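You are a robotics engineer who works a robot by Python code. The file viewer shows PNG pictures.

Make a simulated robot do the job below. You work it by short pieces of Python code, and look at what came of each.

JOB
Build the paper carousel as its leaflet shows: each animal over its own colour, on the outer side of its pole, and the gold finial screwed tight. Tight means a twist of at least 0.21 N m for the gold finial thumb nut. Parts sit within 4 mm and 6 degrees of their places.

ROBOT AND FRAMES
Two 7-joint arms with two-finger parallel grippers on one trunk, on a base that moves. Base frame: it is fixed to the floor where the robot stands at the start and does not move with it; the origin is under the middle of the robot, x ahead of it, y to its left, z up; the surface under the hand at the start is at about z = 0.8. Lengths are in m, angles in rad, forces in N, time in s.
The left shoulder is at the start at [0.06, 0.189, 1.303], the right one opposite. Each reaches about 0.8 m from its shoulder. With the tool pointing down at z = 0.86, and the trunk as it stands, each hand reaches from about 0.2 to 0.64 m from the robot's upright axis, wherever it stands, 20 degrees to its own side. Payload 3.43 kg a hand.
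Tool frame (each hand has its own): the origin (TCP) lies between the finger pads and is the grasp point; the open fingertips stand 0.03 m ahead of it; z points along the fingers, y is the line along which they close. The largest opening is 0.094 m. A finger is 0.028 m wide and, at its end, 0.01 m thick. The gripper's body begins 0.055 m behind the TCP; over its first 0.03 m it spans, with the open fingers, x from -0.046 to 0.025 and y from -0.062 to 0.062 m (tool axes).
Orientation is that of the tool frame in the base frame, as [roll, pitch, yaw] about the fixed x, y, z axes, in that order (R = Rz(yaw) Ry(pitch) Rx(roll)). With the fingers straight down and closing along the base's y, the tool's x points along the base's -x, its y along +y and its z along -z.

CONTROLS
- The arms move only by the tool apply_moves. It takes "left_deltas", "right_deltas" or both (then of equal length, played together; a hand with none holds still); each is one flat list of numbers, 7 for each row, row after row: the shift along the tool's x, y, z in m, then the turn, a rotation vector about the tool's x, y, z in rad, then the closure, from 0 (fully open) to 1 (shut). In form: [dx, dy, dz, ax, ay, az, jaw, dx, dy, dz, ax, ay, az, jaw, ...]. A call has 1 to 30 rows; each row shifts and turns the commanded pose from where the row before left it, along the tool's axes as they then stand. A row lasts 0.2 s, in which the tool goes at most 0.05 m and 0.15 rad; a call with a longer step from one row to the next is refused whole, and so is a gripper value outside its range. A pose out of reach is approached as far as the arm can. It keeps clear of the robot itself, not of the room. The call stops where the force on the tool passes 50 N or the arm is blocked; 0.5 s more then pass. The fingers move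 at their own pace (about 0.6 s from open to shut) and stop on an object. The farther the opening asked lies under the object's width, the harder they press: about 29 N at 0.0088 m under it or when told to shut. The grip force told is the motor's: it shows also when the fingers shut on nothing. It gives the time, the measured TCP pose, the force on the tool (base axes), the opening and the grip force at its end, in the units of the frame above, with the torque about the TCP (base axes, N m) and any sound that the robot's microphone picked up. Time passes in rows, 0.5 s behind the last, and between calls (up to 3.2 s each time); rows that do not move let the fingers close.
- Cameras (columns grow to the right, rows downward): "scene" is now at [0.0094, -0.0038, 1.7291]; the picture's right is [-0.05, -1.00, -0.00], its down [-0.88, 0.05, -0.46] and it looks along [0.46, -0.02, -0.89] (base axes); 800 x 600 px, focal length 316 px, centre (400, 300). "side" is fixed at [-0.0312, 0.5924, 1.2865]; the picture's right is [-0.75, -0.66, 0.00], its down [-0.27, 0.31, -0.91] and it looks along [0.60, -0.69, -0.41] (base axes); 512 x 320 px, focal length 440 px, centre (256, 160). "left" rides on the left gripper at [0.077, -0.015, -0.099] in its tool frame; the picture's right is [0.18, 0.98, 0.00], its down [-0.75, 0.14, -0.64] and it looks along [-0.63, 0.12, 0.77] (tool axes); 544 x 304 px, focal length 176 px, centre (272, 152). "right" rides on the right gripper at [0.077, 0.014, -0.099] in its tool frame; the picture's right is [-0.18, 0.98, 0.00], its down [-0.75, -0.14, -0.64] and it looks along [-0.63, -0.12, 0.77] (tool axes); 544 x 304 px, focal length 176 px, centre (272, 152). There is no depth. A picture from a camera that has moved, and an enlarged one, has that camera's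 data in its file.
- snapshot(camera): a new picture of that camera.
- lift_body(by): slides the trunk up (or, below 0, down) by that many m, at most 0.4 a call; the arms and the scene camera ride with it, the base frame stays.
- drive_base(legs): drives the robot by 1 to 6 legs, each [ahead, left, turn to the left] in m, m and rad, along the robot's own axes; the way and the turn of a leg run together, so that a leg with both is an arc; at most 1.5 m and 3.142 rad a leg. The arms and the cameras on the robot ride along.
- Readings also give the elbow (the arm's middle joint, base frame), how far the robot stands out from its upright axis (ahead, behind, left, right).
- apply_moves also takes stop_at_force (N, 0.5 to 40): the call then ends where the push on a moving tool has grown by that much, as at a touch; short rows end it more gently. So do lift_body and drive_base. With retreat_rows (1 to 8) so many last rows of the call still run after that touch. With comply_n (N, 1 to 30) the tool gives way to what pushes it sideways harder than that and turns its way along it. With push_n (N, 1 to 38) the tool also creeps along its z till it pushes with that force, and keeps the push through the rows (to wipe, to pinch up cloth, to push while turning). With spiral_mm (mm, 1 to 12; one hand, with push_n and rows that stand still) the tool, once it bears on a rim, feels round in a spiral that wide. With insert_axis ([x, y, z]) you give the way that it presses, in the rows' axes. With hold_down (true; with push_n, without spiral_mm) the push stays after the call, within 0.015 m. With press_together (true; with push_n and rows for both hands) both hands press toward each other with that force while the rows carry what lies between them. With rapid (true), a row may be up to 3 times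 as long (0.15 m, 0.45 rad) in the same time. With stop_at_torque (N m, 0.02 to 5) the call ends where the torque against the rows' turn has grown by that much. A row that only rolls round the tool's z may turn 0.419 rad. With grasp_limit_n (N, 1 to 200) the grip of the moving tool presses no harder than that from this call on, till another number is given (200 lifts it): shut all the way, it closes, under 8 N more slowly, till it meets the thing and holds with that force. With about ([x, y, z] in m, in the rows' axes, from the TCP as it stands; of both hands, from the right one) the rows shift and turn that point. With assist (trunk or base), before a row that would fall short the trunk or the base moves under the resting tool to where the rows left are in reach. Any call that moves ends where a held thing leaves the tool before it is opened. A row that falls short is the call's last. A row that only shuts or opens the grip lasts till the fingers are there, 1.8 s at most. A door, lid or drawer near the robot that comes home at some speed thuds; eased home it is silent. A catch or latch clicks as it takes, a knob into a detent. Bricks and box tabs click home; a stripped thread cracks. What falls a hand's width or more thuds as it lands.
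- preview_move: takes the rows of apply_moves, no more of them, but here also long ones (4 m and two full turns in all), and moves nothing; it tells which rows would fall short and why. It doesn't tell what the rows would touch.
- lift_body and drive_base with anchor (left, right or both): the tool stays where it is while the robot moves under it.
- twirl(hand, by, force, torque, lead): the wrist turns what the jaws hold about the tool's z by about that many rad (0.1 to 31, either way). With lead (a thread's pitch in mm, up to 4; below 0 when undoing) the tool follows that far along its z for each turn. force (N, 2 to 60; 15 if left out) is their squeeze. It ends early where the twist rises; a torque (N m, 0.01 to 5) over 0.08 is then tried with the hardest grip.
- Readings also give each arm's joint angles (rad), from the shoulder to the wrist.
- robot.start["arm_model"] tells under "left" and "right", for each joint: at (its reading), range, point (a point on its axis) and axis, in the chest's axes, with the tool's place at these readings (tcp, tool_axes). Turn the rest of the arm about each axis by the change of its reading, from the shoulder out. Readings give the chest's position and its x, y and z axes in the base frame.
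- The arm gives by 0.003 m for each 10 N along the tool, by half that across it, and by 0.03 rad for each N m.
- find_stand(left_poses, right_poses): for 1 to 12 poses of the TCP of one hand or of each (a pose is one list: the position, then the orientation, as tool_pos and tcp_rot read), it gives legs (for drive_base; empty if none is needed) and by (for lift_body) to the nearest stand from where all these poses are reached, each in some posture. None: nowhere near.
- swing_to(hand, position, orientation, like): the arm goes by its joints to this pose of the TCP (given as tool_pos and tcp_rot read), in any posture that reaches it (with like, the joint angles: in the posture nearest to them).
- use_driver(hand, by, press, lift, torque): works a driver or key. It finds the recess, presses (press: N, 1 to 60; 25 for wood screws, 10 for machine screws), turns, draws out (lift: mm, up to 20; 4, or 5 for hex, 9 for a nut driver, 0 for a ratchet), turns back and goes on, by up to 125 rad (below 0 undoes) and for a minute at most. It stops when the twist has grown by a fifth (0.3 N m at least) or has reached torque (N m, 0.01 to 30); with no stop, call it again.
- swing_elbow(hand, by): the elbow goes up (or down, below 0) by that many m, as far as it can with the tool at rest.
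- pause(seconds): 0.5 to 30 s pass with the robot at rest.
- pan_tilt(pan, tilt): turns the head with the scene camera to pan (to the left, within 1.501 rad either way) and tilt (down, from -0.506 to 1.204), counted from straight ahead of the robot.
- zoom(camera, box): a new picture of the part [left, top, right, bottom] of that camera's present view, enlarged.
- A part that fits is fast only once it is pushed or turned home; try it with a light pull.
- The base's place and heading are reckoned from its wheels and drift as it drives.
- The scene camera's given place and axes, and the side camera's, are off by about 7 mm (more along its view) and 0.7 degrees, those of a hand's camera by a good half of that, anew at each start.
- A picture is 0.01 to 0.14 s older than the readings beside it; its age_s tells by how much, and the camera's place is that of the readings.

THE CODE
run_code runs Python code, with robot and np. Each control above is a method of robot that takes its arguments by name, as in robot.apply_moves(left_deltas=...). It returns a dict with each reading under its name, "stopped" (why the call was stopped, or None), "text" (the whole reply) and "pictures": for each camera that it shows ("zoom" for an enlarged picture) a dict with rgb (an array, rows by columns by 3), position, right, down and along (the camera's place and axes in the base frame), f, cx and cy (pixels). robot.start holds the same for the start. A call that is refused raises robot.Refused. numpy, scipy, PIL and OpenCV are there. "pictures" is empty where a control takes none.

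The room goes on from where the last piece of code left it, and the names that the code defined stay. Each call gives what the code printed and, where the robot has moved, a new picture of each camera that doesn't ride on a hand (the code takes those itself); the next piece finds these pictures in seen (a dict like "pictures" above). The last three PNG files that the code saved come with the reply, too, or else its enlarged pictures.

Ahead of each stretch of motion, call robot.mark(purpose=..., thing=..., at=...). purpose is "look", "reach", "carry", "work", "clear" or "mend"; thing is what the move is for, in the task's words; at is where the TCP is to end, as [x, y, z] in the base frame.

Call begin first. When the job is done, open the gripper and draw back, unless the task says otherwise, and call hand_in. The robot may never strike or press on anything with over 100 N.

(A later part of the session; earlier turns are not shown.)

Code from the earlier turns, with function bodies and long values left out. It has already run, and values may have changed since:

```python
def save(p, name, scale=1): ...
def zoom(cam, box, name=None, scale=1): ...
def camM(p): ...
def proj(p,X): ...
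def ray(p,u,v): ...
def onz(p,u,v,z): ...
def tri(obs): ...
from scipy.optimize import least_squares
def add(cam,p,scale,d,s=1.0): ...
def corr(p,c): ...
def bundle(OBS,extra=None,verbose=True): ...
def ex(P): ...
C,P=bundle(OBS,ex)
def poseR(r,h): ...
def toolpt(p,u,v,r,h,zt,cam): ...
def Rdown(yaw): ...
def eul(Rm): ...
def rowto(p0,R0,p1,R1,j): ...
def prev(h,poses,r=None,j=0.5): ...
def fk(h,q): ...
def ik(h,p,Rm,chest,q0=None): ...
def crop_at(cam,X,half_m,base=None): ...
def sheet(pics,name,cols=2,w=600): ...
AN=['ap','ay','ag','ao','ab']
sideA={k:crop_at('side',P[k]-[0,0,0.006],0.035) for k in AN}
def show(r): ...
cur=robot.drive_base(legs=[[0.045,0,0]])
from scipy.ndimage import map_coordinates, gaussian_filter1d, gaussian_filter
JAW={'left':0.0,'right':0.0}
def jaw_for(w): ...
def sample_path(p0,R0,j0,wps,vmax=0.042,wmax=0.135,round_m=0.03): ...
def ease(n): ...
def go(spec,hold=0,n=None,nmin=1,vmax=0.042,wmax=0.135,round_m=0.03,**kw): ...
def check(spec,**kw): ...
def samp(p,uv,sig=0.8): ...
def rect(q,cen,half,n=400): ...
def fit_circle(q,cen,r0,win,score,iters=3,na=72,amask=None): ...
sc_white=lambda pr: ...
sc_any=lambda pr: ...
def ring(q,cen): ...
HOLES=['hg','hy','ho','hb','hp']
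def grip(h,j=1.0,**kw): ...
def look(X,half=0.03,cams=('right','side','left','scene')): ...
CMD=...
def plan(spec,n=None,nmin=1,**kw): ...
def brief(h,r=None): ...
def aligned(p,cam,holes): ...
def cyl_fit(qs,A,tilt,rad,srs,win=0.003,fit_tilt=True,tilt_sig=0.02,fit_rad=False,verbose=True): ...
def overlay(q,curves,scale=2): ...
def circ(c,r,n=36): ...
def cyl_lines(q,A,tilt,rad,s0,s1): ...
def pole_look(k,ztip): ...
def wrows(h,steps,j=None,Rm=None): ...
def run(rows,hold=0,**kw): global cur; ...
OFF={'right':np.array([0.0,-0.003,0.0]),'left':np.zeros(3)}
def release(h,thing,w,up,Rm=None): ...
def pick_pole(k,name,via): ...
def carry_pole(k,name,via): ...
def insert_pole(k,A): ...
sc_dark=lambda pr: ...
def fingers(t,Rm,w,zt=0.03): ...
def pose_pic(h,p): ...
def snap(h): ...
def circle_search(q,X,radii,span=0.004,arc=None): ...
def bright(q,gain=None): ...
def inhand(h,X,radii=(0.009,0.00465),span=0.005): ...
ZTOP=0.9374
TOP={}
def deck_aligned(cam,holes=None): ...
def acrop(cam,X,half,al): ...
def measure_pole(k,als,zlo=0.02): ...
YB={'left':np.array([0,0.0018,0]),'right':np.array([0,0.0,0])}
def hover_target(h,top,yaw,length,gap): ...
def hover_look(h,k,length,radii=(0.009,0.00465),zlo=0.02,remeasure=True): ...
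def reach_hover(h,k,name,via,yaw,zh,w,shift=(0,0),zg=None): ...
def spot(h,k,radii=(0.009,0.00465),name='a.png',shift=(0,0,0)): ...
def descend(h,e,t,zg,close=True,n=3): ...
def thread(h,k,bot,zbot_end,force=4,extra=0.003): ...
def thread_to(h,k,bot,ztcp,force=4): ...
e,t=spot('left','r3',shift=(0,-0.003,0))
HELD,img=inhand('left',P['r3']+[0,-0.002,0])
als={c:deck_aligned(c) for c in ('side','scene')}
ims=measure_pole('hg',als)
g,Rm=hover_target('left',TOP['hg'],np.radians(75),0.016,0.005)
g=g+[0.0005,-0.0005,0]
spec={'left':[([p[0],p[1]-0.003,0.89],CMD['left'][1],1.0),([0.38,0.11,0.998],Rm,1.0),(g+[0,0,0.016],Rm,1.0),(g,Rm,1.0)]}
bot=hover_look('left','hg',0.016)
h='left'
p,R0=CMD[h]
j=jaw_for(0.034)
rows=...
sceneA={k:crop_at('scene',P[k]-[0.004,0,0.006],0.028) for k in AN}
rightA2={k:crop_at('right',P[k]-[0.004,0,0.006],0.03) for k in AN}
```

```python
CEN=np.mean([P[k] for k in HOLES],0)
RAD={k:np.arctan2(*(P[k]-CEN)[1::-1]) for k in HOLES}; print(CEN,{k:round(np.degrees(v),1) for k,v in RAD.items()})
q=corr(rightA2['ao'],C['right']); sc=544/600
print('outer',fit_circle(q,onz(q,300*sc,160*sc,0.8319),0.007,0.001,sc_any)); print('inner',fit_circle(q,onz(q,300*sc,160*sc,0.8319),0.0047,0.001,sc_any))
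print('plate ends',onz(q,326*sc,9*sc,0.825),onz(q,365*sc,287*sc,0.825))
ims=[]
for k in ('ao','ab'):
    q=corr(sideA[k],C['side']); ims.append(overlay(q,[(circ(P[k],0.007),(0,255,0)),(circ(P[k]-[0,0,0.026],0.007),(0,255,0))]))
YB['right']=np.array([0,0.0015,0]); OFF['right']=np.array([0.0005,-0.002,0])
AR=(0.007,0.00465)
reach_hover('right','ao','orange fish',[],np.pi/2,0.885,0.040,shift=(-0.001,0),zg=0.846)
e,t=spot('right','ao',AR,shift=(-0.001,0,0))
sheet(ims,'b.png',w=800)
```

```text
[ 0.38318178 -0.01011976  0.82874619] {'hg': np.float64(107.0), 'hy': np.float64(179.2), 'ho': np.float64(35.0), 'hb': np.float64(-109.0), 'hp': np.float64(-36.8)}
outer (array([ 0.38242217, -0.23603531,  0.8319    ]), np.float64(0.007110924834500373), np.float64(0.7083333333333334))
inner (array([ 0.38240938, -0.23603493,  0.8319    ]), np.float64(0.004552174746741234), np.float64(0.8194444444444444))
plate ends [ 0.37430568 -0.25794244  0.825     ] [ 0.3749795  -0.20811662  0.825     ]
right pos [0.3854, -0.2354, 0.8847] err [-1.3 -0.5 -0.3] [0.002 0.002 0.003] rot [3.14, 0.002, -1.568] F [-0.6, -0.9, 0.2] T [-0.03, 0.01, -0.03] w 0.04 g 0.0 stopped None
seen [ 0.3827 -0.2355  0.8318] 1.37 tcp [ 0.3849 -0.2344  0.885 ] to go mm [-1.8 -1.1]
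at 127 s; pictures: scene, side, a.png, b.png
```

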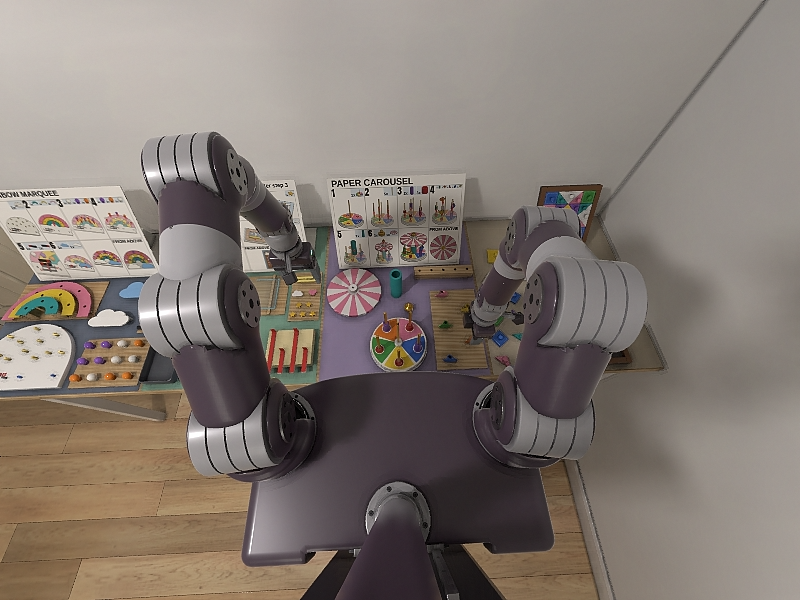

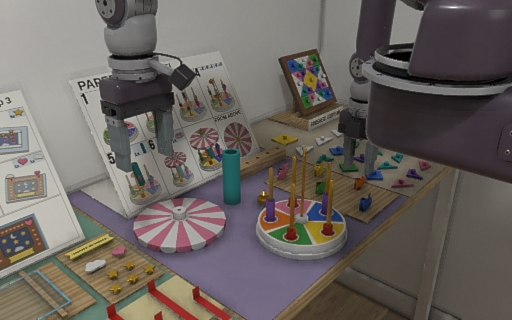

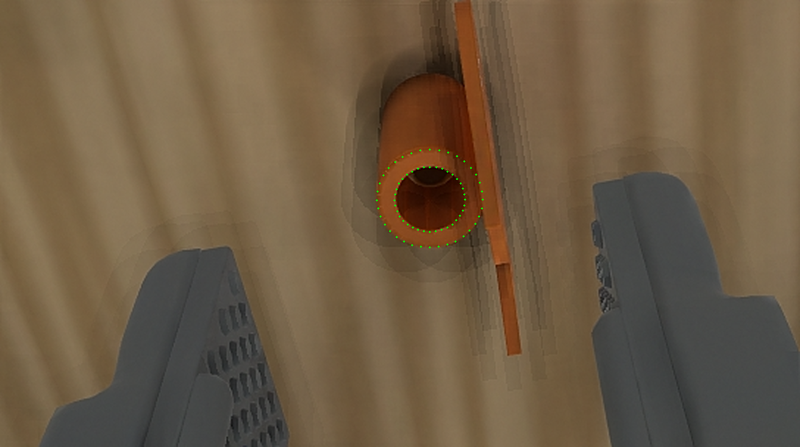

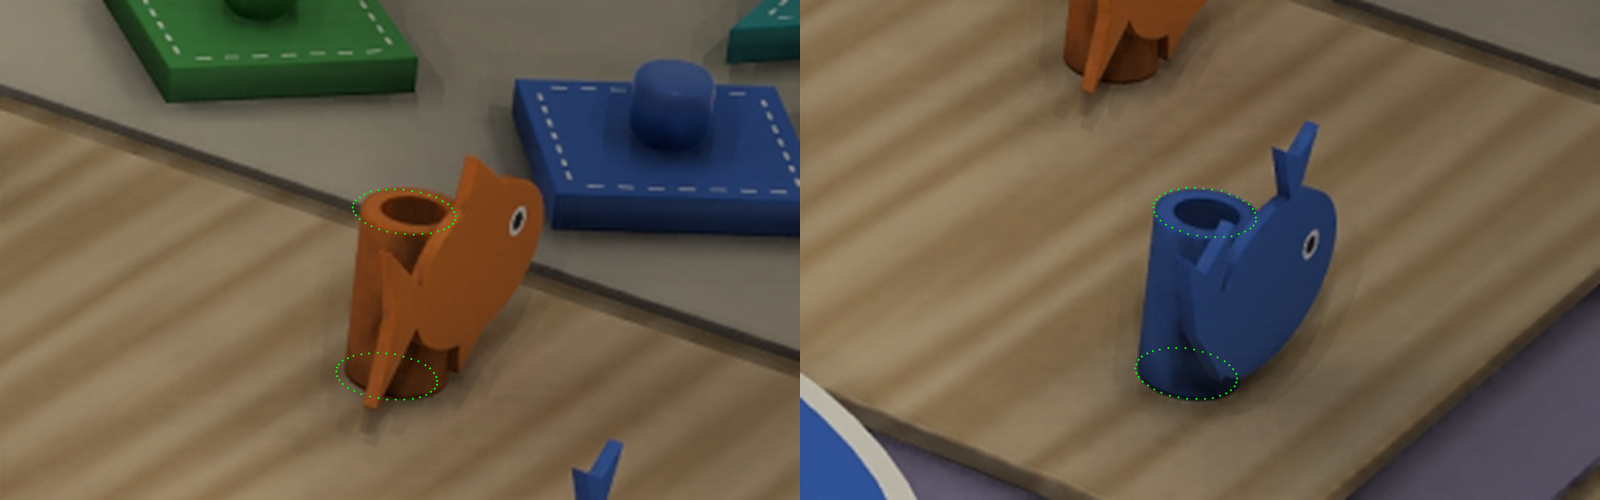

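```python
JA=jaw_for(0.0105)
def descend(h,e,t,zg,j=1.0,n=3):
    p,Rm=CMD[h]; tgt=p+np.r_[e,zg-t[2]]
    mid=p+np.r_[e,(zg-t[2])*0.35]
    rows=plan({h:[(mid,Rm,JAW[h]),(tgt,Rm,JAW[h])]},n=n,round_m=0.005)[h]
    if j is not None: rows=rows+[[0]*6+[JAW[h]],[0]*6+[j]]
    run({h:rows}); brief(h)
descend('right',e,t,0.846,JA,n=4)
HELD,img=inhand('right',P['ao']+[-0.004,-0.002,0],AR)
als={c:deck_aligned(c) for c in ('side','scene')}
ims=measure_pole('ho',als,zlo=0.05); sheet(ims,'b.png',cols=2,w=600)
sheet([img,crop_at('side',P['ao'],0.035)],'a.png',w=800)
```

```text
right pos [0.3832, -0.2353, 0.8446] err [-1.7  0.7 -1.4] [0.002 0.005 0.003] rot [3.137, 0.002, -1.568] F [-0.22, 0.06, 0.0] T [0.02, -0.03, -0.03] w 0.0156 g 14.9 stopped None
top centre [ 0.3828 -0.2353  0.8318] score 1.257 in tool [ 0.2  0.5 14. ]
side align [ 0.56 -0.18  0.  ] 5 spread [0.25 0.33]
scene align [0.24 0.23 0.  ] 5 spread [0.3  0.35]
  inliers [71, 79] resid [-0.0, -0.0] rad 3.91
ho foot [-0.1 -0.1] top [ 0.3 -0.1]
at 128 s; pictures: scene, side, b.png, a.png
```

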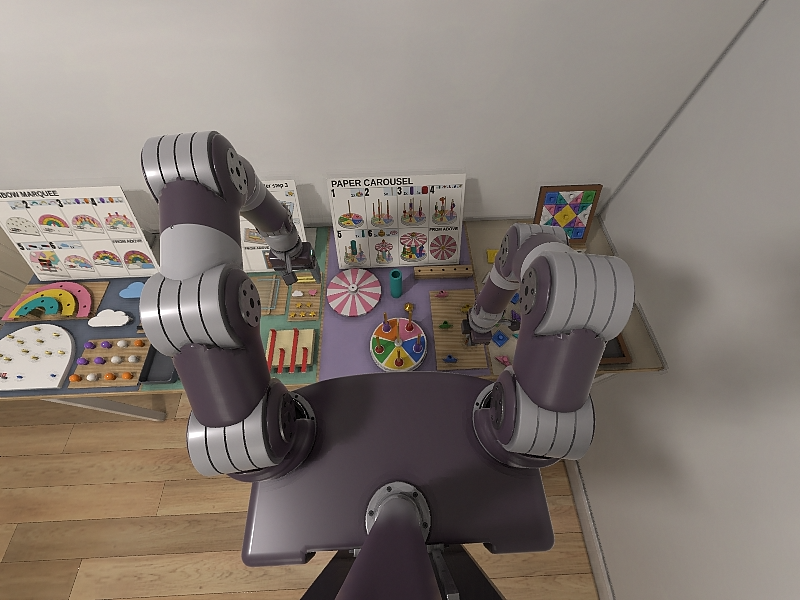

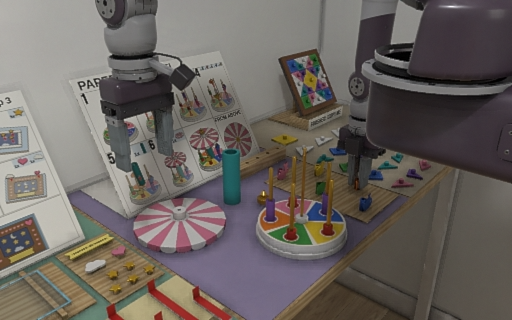

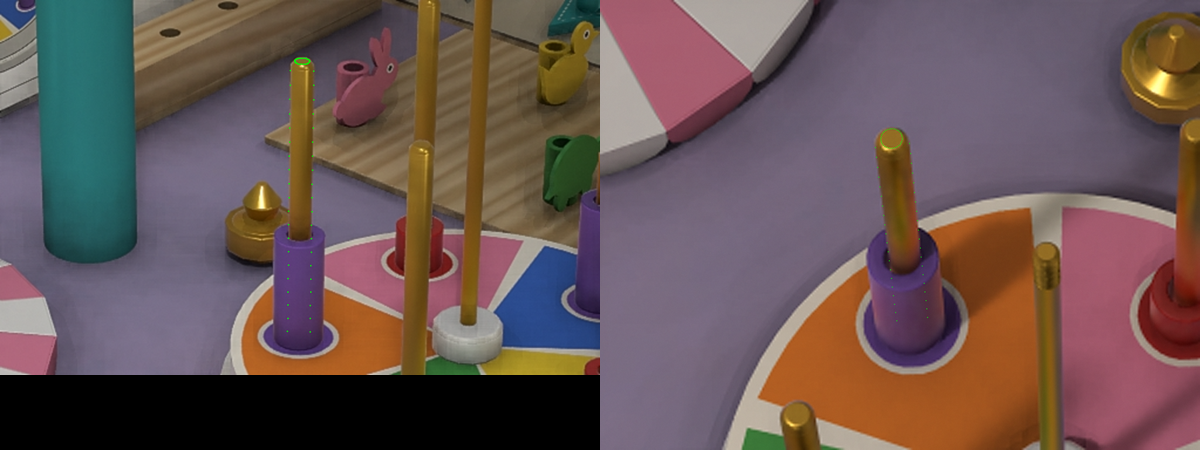

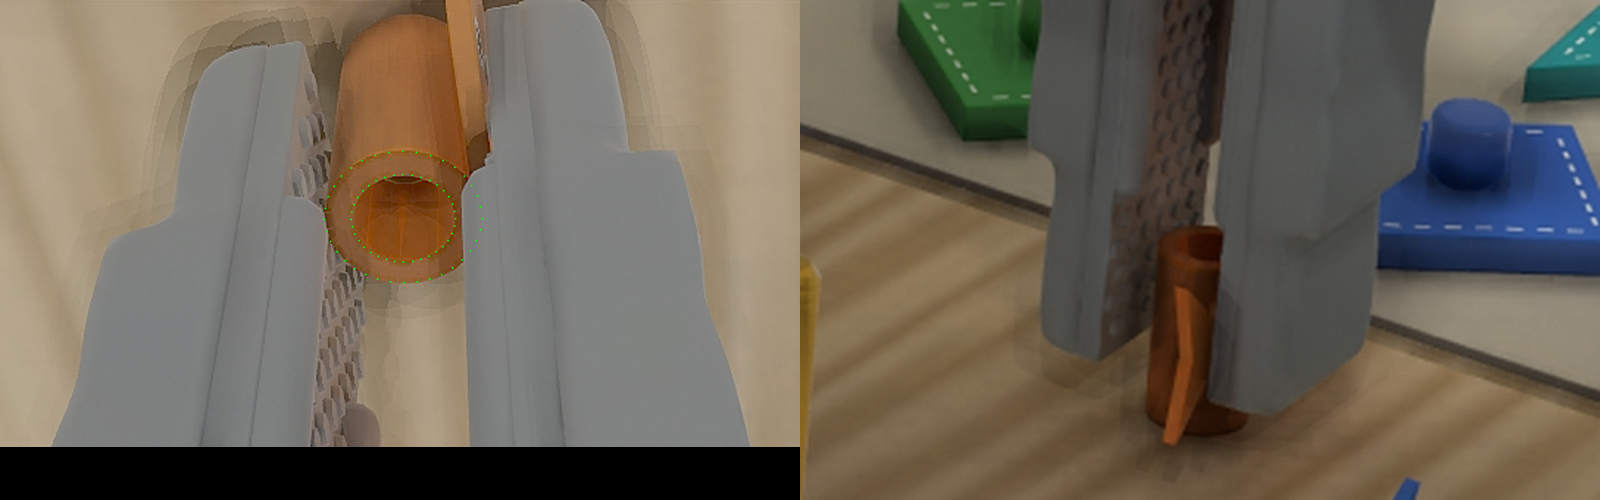

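```python
LA=0.026
def carry_animal(k,name,via,yaw1,yaw0):
    h='right'; p,R0=CMD[h]; g,Rm=hover_target(h,TOP[k],yaw1,LA,0.006); g=g+[0.001,0,0]
    pts=[np.r_[p[:2],p[2]+0.045]]+[np.array(v,float) for v in via]+[g+[0,0,0.018]]
    s=np.r_[0,np.cumsum([np.linalg.norm(b-a) for a,b in zip(pts[:-1],pts[1:])])]; s/=s[-1]
    wps=[(pt,Rdown(yaw0+(yaw1-yaw0)*u),JAW[h]) for pt,u in zip(pts,s)]+[(g,Rm,JAW[h])]
    spec={h:wps}; check(spec,round_m=0.02,vmax=0.034,wmax=0.145)
    robot.mark(purpose='carry',thing=name,at=[float(g[0]),float(g[1]),float(g[2]-0.006-(ZTOP-SEAT[k]))])
    go(spec,round_m=0.02,vmax=0.034,wmax=0.145)
    return hover_look(h,k,LA,AR)
SEAT={'ho':0.8708,'hb':0.8708,'hg':0.8448,'hy':0.8448,'hp':0.8448}
bot=carry_animal('ho','orange fish',[[0.44,-0.14,1.0],[0.455,-0.03,1.005]],RAD['ho']-np.pi/2,np.pi/2)
```

```text
21 rows: every row is in reach
right pos [0.4317, 0.02, 0.9825] err [-3.3 -2.7 -0.9] [0.002 0.001 0.005] rot [3.141, -0.002, 2.187] F [0.0, -0.3, 0.0] T [-0.02, 0.04, 0.02] w 0.0156 g 15.2 stopped None
right align [-1.31  3.67  0.  ] 4 spread [0.79 0.73]
side align [ 0.57 -0.18  0.  ] 5 spread [0.25 0.31]
scene align [0.26 0.24 0.  ] 5 spread [0.29 0.34]
in-hand change mm [0.1  0.05] 1.175
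bottom [0.4311 0.0249 0.9429] minus pole top mm [-1.48  0.66  5.45] up [5.e-03 9.e-04 1.e+00]
at 134 s; pictures: scene, side, a.png
```

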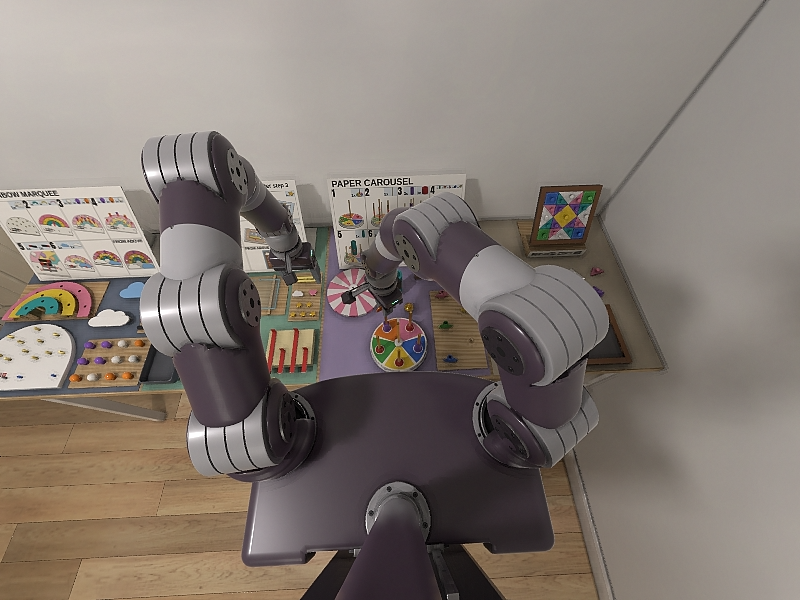

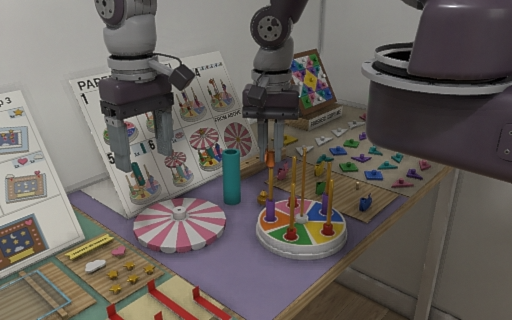

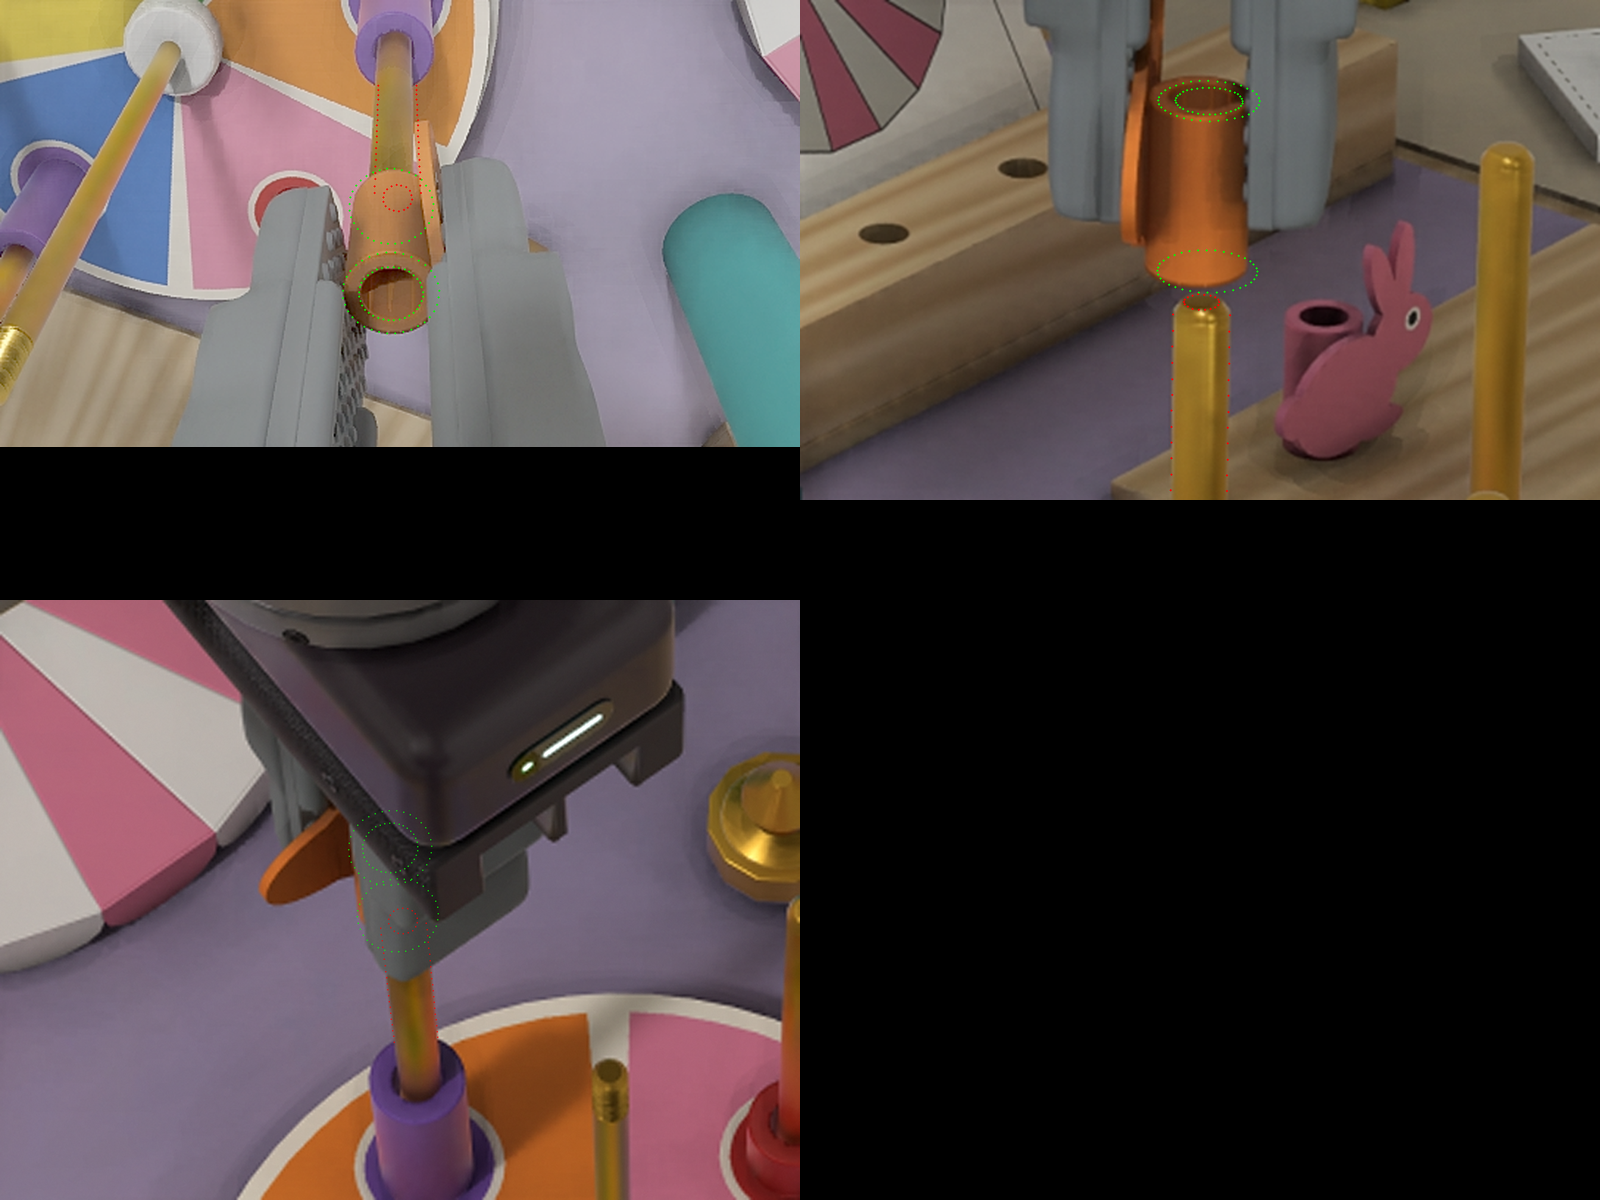

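```python
rot0=np.mean([(RAD[k]-np.radians(a)+np.pi)%(2*np.pi)-np.pi for k,a in zip(['hg','hy','ho','hb','hp'],[108,180,36,-108,-36])])
PH={k:CEN+0.06*np.array([np.cos(np.radians(a)+rot0),np.sin(np.radians(a)+rot0),0]) for k,a in zip(['hg','hy','ho','hb','hp'],[108,180,36,-108,-36])}
print({k:np.round((PH[k]-P[k])*1000,2) for k in HOLES},np.degrees(rot0))
def cyl_edges(q,A,d,rad,sr,win=0.002):
    d=np.array(d,float)/np.linalg.norm(d); ss=np.linspace(sr[0],sr[1],30); nrm=np.cross(d,A-q['position']); nrm/=np.linalg.norm(nrm)
    off=np.linspace(-win,win,81); prof={}
    for sg in (1,-1):
        pts=A+ss[:,None,None]*d+(sg*rad+off)[None,:,None]*nrm
        uv=proj(q,pts.reshape(-1,3)).reshape(len(ss),-1,2); prof[sg]=(uv,np.nan_to_num(sc_any(samp(q,uv))))
    tot=gaussian_filter1d(np.sqrt(prof[1][1]).sum(0),1)*gaussian_filter1d(np.sqrt(prof[-1][1]).sum(0),1); k0=tot.argmax()
    wgt=np.exp(-0.5*((np.arange(80)-k0)*(off[1]-off[0])/0.0005)**2); E=[]
    for sg in (1,-1):
        uv,sc=prof[sg]; sc=gaussian_filter1d(sc,1,axis=1)*wgt; k=sc.argmax(1)
        for i in range(len(ss)):
            if sc[i,k[i]]>max(0.4*np.percentile(sc.max(1),75),1.0) and 0<k[i]<79: E.append((sg,(uv[i,k[i]]+uv[i,k[i]+1])/2))
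    return E
# spindle axis from the fixed cameras
als={c:deck_aligned(c) for c in ('side','scene')}
qs=[acrop('side',CEN+[0,0,0.08],0.08,als['side']),acrop('scene',CEN+[0,0,0.08],0.045,als['scene'])]
SPA,SPT=cyl_fit(qs,CEN,np.zeros(2),0.003,[(0.02,0.13)]*2,fit_rad=True); print('spindle',SPA-CEN,SPT)
def pnp(h,cyls,verbose=True):
    b,d0=deck_aligned(h); rings=[]; edges=[]
    H,W=b['rgb'].shape[:2]
    for k in HOLES:
        uv=proj(corr(b,C[h]),P[k])[0]
        if not(8<uv[0]<W-8 and 8<uv[1]<H-8): continue
        p=crop_at(h,P[k],0.022,b); q=corr(p,C[h]); res=ring(q,P[k]-d0)
        if res is not None and res[2]>0.4 and abs(res[1]-0.0125)<0.0003: rings.append((p,proj(q,res[0])[0],P[k]))
    for A,dr,rad,sr in cyls:
        mid=A+np.array(dr)*(sr[0]+sr[1])/2
        try: p=crop_at(h,mid,0.045,b)
        except Exception as ex: continue
        q=corr(p,C[h]); q['position']=q['position']+d0
        edges+=[(p,sg,uv,A,np.array(dr)/np.linalg.norm(dr),rad) for sg,uv in cyl_edges(q,A,dr,rad,sr)]
    c0=C[h].copy(); c0[:3]+=camM(b)@d0
    def f(c):
        r=[]; cache={}
        def Q(p):
            if id(p) not in cache: cache[id(p)]=corr(p,c)
            return cache[id(p)]
        for p,uv,X in rings: r+=list((onz(Q(p),*uv,X[2])-X)[:2]/0.00012)
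        for p,sg,uv,A,dr,rad in edges:
            q=Q(p); n_=np.cross(dr,ray(q,*uv)); n_/=np.linalg.norm(n_); r.append(((q['position']-A)@n_-sg*rad)/0.0006)
        dz=(camM(b).T@(c[:3]-c0[:3]))[2]
        return np.r_[r,(c[:3]-c0[:3])/0.004,dz/0.001,(c[3:]-c0[3:])/RSIG]
    s=least_squares(f,c0,loss='soft_l1',x_scale=0.001); c=s.x
    if verbose: print('pnp rings',len(rings),'edges',len(edges),'ring res',np.round(np.abs(s.fun[:2*len(rings)]).max()*0.12,2),'edge res',np.round(np.median(np.abs(s.fun[2*len(rings):-7]))*0.6,2),'dpos world',np.round(camM(b).T@(c[:3]-C[h][:3])*1000,2),'rot',np.round(c[3:],4),'was',np.round(C[h][3:],4))
    return b,c
RSIG=0.006
def pole_cyl(k,s0,s1):
    dr=np.r_[(TOP[k]-P[k])[:2]/(ZTOP-P[k][2]),1.0]; return (P[k],dr,0.004,(s0,s1))
b,c=pnp('right',[(SPA,np.r_[SPT,1],0.003,(0.03,0.13)),pole_cyl('ho',0.045,0.085)])
```

```text
{'hg': array([-0.09, -0.05,  0.01]), 'hy': array([0.06, 0.16, 0.01]), 'ho': array([-0.02,  0.06,  0.  ]), 'hb': array([ 0.08, -0.06, -0.01]), 'hp': array([-0.03, -0.1 , -0.01])} -0.9081559582574238
side align [ 0.56 -0.17  0.  ] 5 spread [0.26 0.32]
scene align [0.26 0.24 0.  ] 5 spread [0.28 0.35]
  inliers [63, 76] resid [0.02, -0.01] rad 2.83
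spindle [1.59182388e-04 1.12235265e-05 0.00000000e+00] [ 0.00069892 -0.00048735]
right align [-1.31  3.66  0.  ] 4 spread [0.79 0.73]
pnp rings 4 edges 107 ring res 0.21 edge res 0.08 dpos world [1.2  4.14 1.05] rot [ 0.0059 -0.0131 -0.0072] was [ 0.0025 -0.0058 -0.0028]
at 134 s; pictures: 564_zoom.png, 565_zoom.png, 566_zoom.png
```

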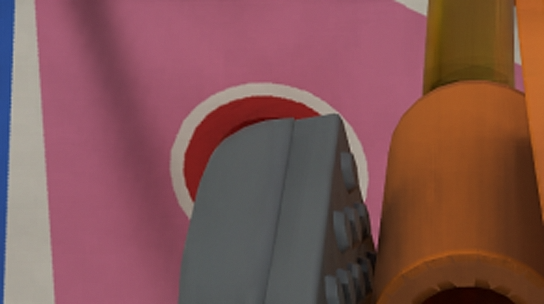

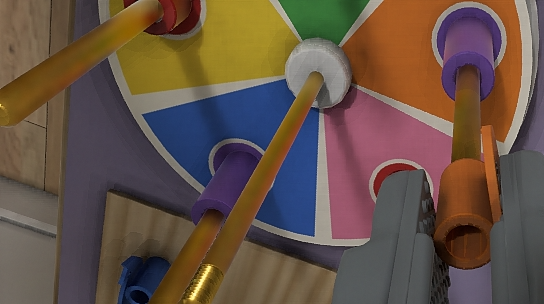

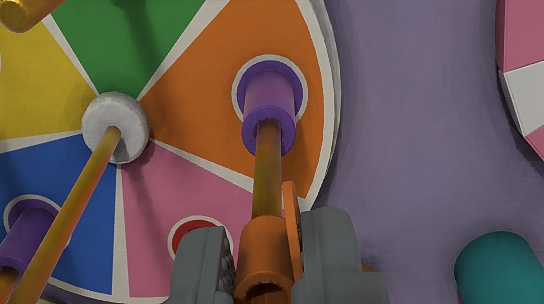

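```python
ZLO={'ho':0.047,'hb':0.047,'hg':0.022,'hy':0.022,'hp':0.022}
def hover_look(h,k,length,radii=(0.009,0.00465),dz=0.0):
    b,c=pnp(h,[(SPA,np.r_[SPT,1],0.00285,(0.03,0.13)),pole_cyl(k,ZLO[k],0.085)])
    q=corr(crop_at(h,TOP[k]+[0,0,length*0.6],0.035,b),c)
    v=camM(q).T@HELD['c']; top=q['position']+v*(1+dz/v[2]); up=camM(q).T@HELD['up']
    cc,s=circle_search(q,top,radii,0.0015); print('in-hand change mm',np.round((cc-top)[:2]*1000,2),round(s,3))
    up=-pose_pic(h,b)[1][:,2]
    bot=top-up*length
    print('bottom',np.round(bot,4),'minus pole top mm',np.round((bot-TOP[k])*1000,2),'up',np.round(up,4))
    ims=[]; tl=(TOP[k]-P[k])[:2]/(ZTOP-P[k][2])
    for cam in (h,'side','scene'):
        if cam==h: qq=bright(q)
        else:
            al=deck_aligned(cam) if cam=='scene' else SIDE_AL
            if al[1] is None: continue
            qq=acrop(cam,TOP[k]+[0,0,length*0.4],0.03,al)
        ims.append(overlay(qq,[(circ(top,radii[0]),(0,255,0)),(circ(top,radii[1]),(0,255,0)),(circ(bot,radii[0]),(0,255,0)),(circ(TOP[k],0.0025,18),(255,0,0)),(cyl_lines(qq,TOP[k],tl,0.004,-0.05,-0.002),(255,0,0))]))
    sheet(ims,'a.png',w=800)
    return bot
SIDE_AL=deck_aligned('side')
bot=hover_look('right','ho',LA,AR)
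```

```text
side align [ 0.57 -0.18  0.  ] 5 spread [0.25 0.31]
right align [-1.31  3.66  0.  ] 4 spread [0.8  0.73]
pnp rings 4 edges 102 ring res 0.2 edge res 0.1 dpos world [1.27 4.04 1.07] rot [ 0.0064 -0.0131 -0.0073] was [ 0.0025 -0.0058 -0.0028]
in-hand change mm [0.1  0.05] 1.173
bottom [0.4326 0.0252 0.9436] minus pole top mm [-0.01  0.98  6.24] up [0.0032 0.0011 1.    ]
scene align [0.25 0.23 0.  ] 5 spread [0.3  0.34]
at 134 s; pictures: a.png
```

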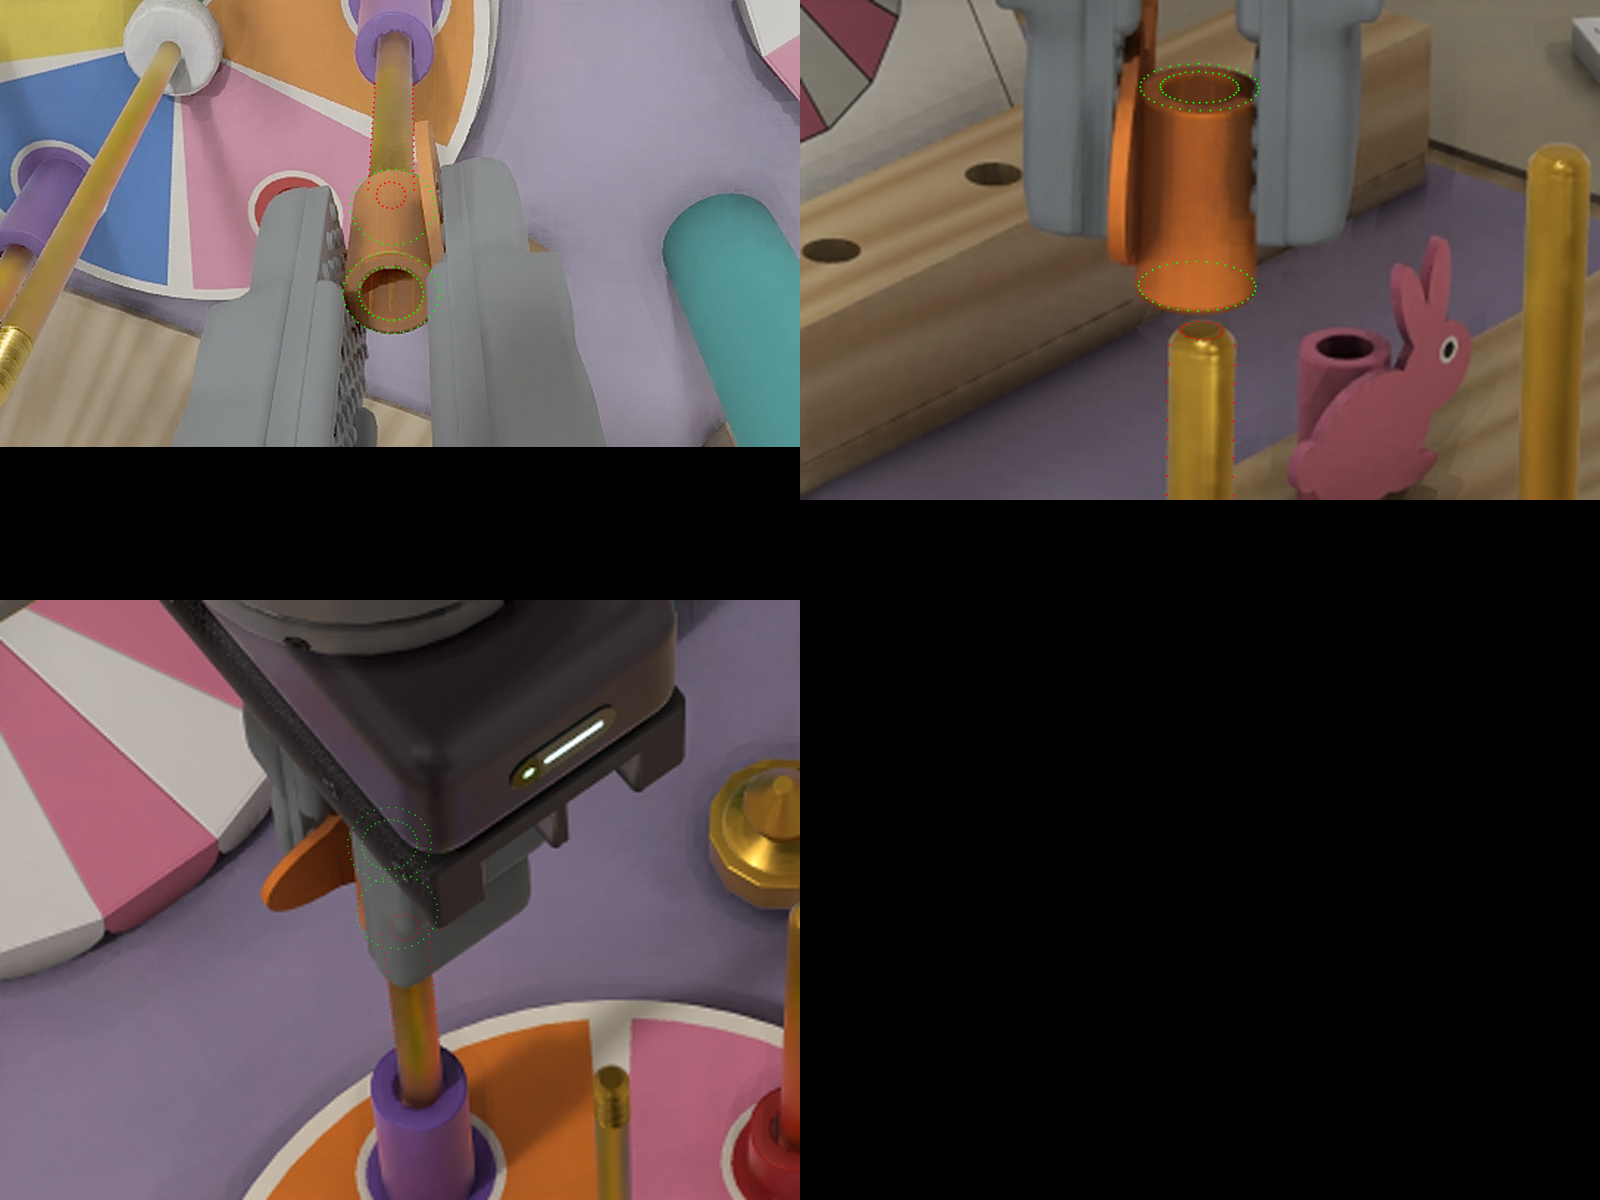

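```python
zb=thread('right','ho',bot,SEAT['ho'],force=3.5)
V=look(P['ho']+[0,0,0.05],0.04,cams=('right','side')); sheet(list(V.values()),'a.png',w=800)
```

```text
right pos [0.433, 0.019, 0.9104] err [-1.7 -2.8  0. ] [0.001 0.002 0.005] rot [-3.14, -0.002, 2.187] F [-0.2, 0.3, 0.6] T [0.01, 0.01, -0.03] w 0.0156 g 15.3 stopped stopped in row 13 (right hand): the force on the tool changed by as much as was asked; the commanded pose now lies on the row's line, as far along as the tool got
   + stopped in row 13 (right hand) : the force on the tool changed by as much as was asked; the commanded pose now lies on the row's line, as far along as the tool got
part bottom now at 0.8712 aim 0.8708
at 138 s; pictures: scene, side, a.png
```

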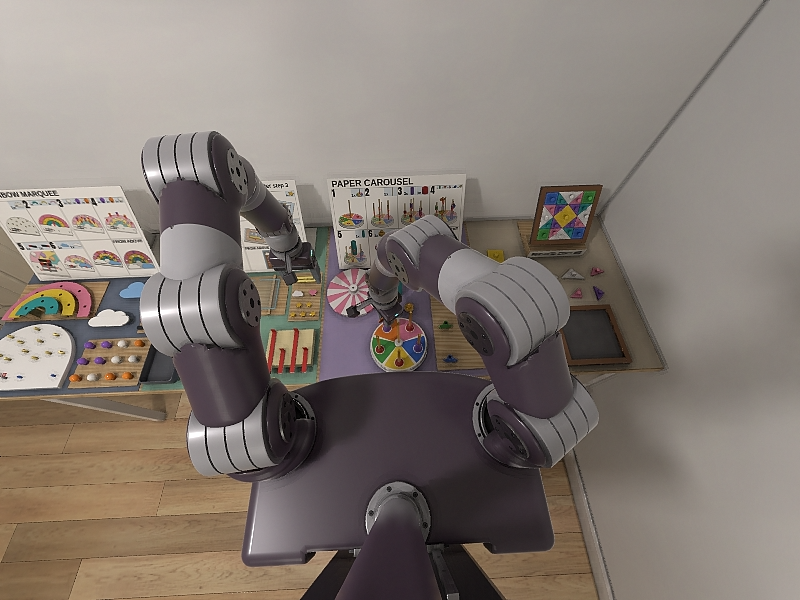

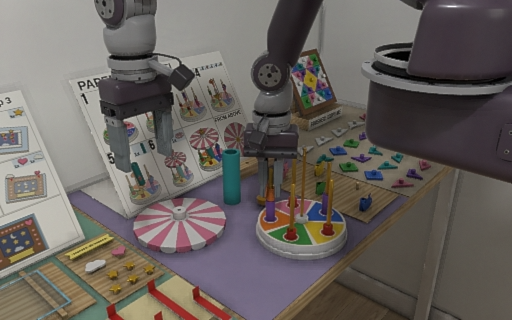

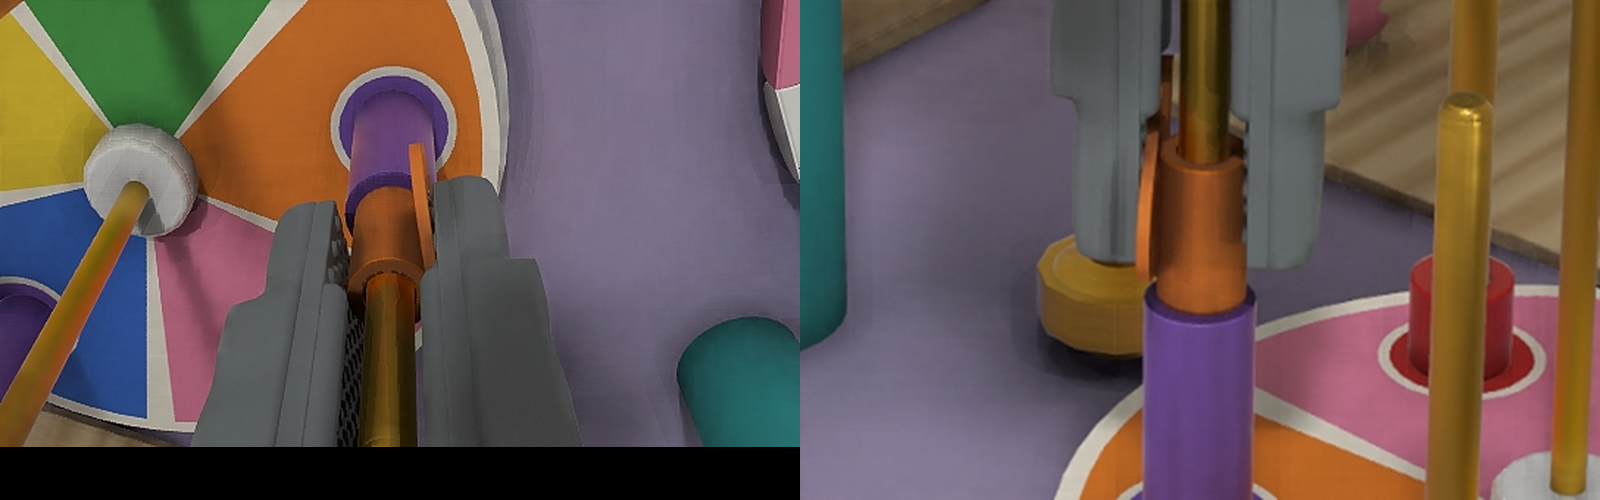

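```python
release('right','orange fish',0.034,[0,0,0.074])
reach_hover('right','ap','pink rabbit',[[0.47,-0.01,0.998,-1.1],[0.54,-0.13,0.98,-1.5]],-np.pi/2,0.893,0.040,shift=(-0.001,0),zg=0.8495)
e,t=spot('right','ap',AR,shift=(-0.001,0,0))
V=look(P['ho']+[0,0,0.055],0.035,cams=('scene','side','left')); sheet(list(V.values()),'b.png',w=600,cols=3)
```

```text
right pos [0.4304, 0.0202, 0.9846] err [-4.3 -1.6  0.2] [0.002 0.001 0.005] rot [3.141, -0.002, 2.187] F [-0.5, 0.1, -0.1] T [0.02, 0.0, 0.03] w 0.0343 g 0.0 stopped None
right pos [0.5476, -0.1606, 0.8919] err [-3.6 -0.7 -1.1] [0.004 0.002 0.004] rot [-3.14, -0.004, 1.575] F [-0.3, 0.2, -0.9] T [0.0, -0.01, -0.01] w 0.0395 g 0.0 stopped None
seen [ 0.5504 -0.1627  0.8318] 1.33 tcp [ 0.5471 -0.1607  0.8934] to go mm [ 0.8 -1.9]
at 142 s; pictures: scene, side, a.png, b.png
```

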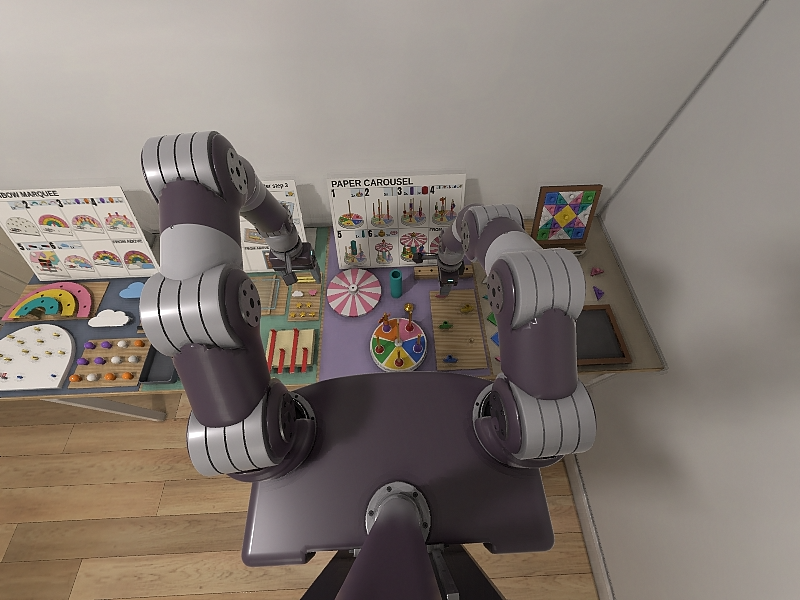

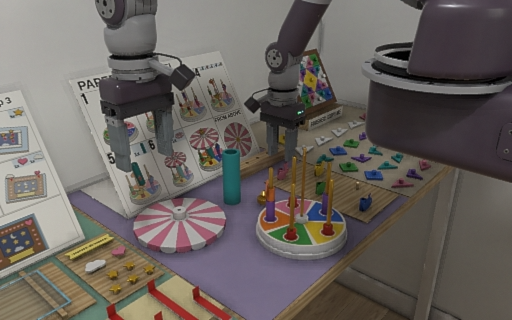

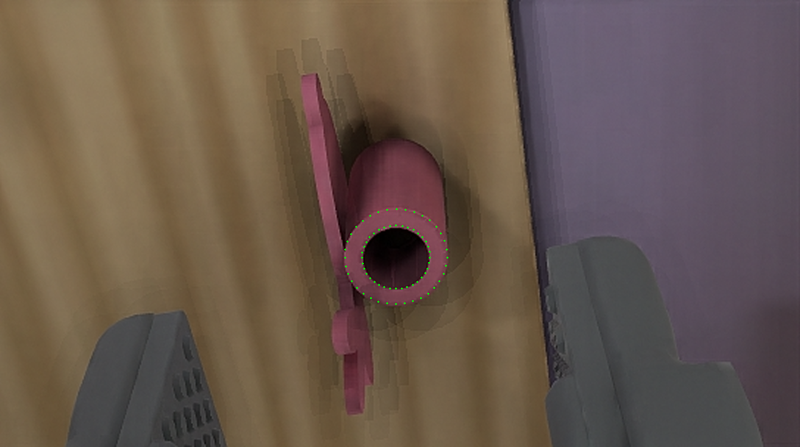

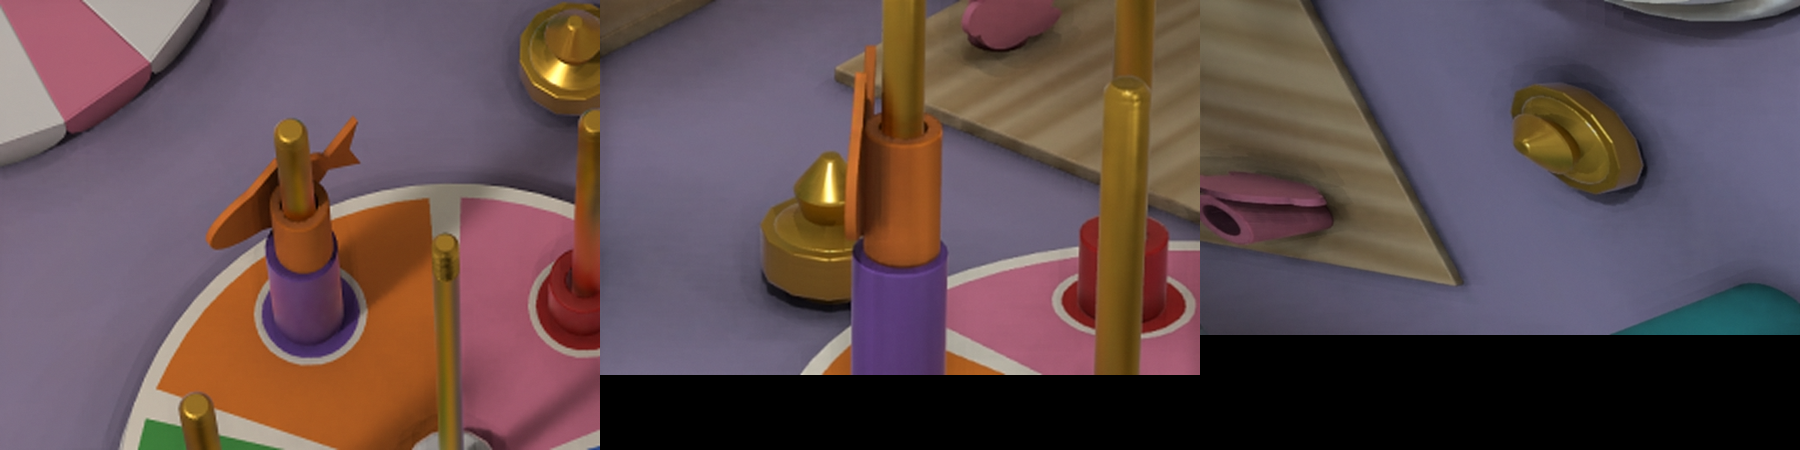

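```python
descend('right',e,t,0.8495,JA,n=4)
assert 0.013<cur['right_gripper_width']<0.018
HELD,img=inhand('right',P['ap']+[-0.001,-0.004,0],AR)
als={c:deck_aligned(c) for c in ('side','scene')}
ims=measure_pole('hp',als,zlo=0.065); sheet(ims+[img],'b.png',cols=3,w=600)
assert np.linalg.norm((TOP['hp']-P['hp'])[:2])<0.004
bot=carry_animal('hp','pink rabbit',[[0.50,-0.12,1.0]],RAD['hp']+np.pi/2,-np.pi/2)
```

```text
right pos [0.5498, -0.1626, 0.8488] err [-2.2 -0.7 -0.3] [0.002 0.004 0.004] rot [-3.138, -0.002, 1.575] F [0.51, -0.02, -0.17] T [-0.01, 0.01, -0.01] w 0.016 g 16.6 stopped None
top centre [ 0.5525 -0.1634  0.8318] score 1.064 in tool [-1.   3.1 15.8]
side align [ 0.56 -0.17  0.  ] 5 spread [0.25 0.32]
scene align [0.2  0.18 0.  ] 5 spread [0.26 0.35]
  inliers [67, 80] resid [0.0, 0.01] rad 3.94
hp foot [ 0.9 -0.5] top [ 0.6 -0.5]
21 rows: every row is in reach
right pos [0.4313, -0.0501, 0.9874] err [-2.7  0.3  2.2] [0.002 0.002 0.004] rot [3.139, 0.0, -2.209] F [0.3, -0.5, 0.1] T [0.0, 0.01, 0.02] w 0.016 g 16.2 stopped None
right align [1.47 0.58 0.  ] 5 spread [0.73 0.38]
pnp rings 5 edges 116 ring res 0.16 edge res 0.1 dpos world [1.8  1.43 1.6 ] rot [ 0.0067 -0.0077 -0.0043] was [ 0.0025 -0.0058 -0.0028]
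in-hand change mm [-0.05  0.06] 1.027
bottom [ 0.4319 -0.0481  0.9458] minus pole top mm [ 0.15 -1.5   8.35] up [5.0e-04 2.3e-03 1.0e+00]
scene align [0.28 0.16 0.  ] 5 spread [0.27 0.36]
at 148 s; pictures: scene, side, b.png, a.png
```

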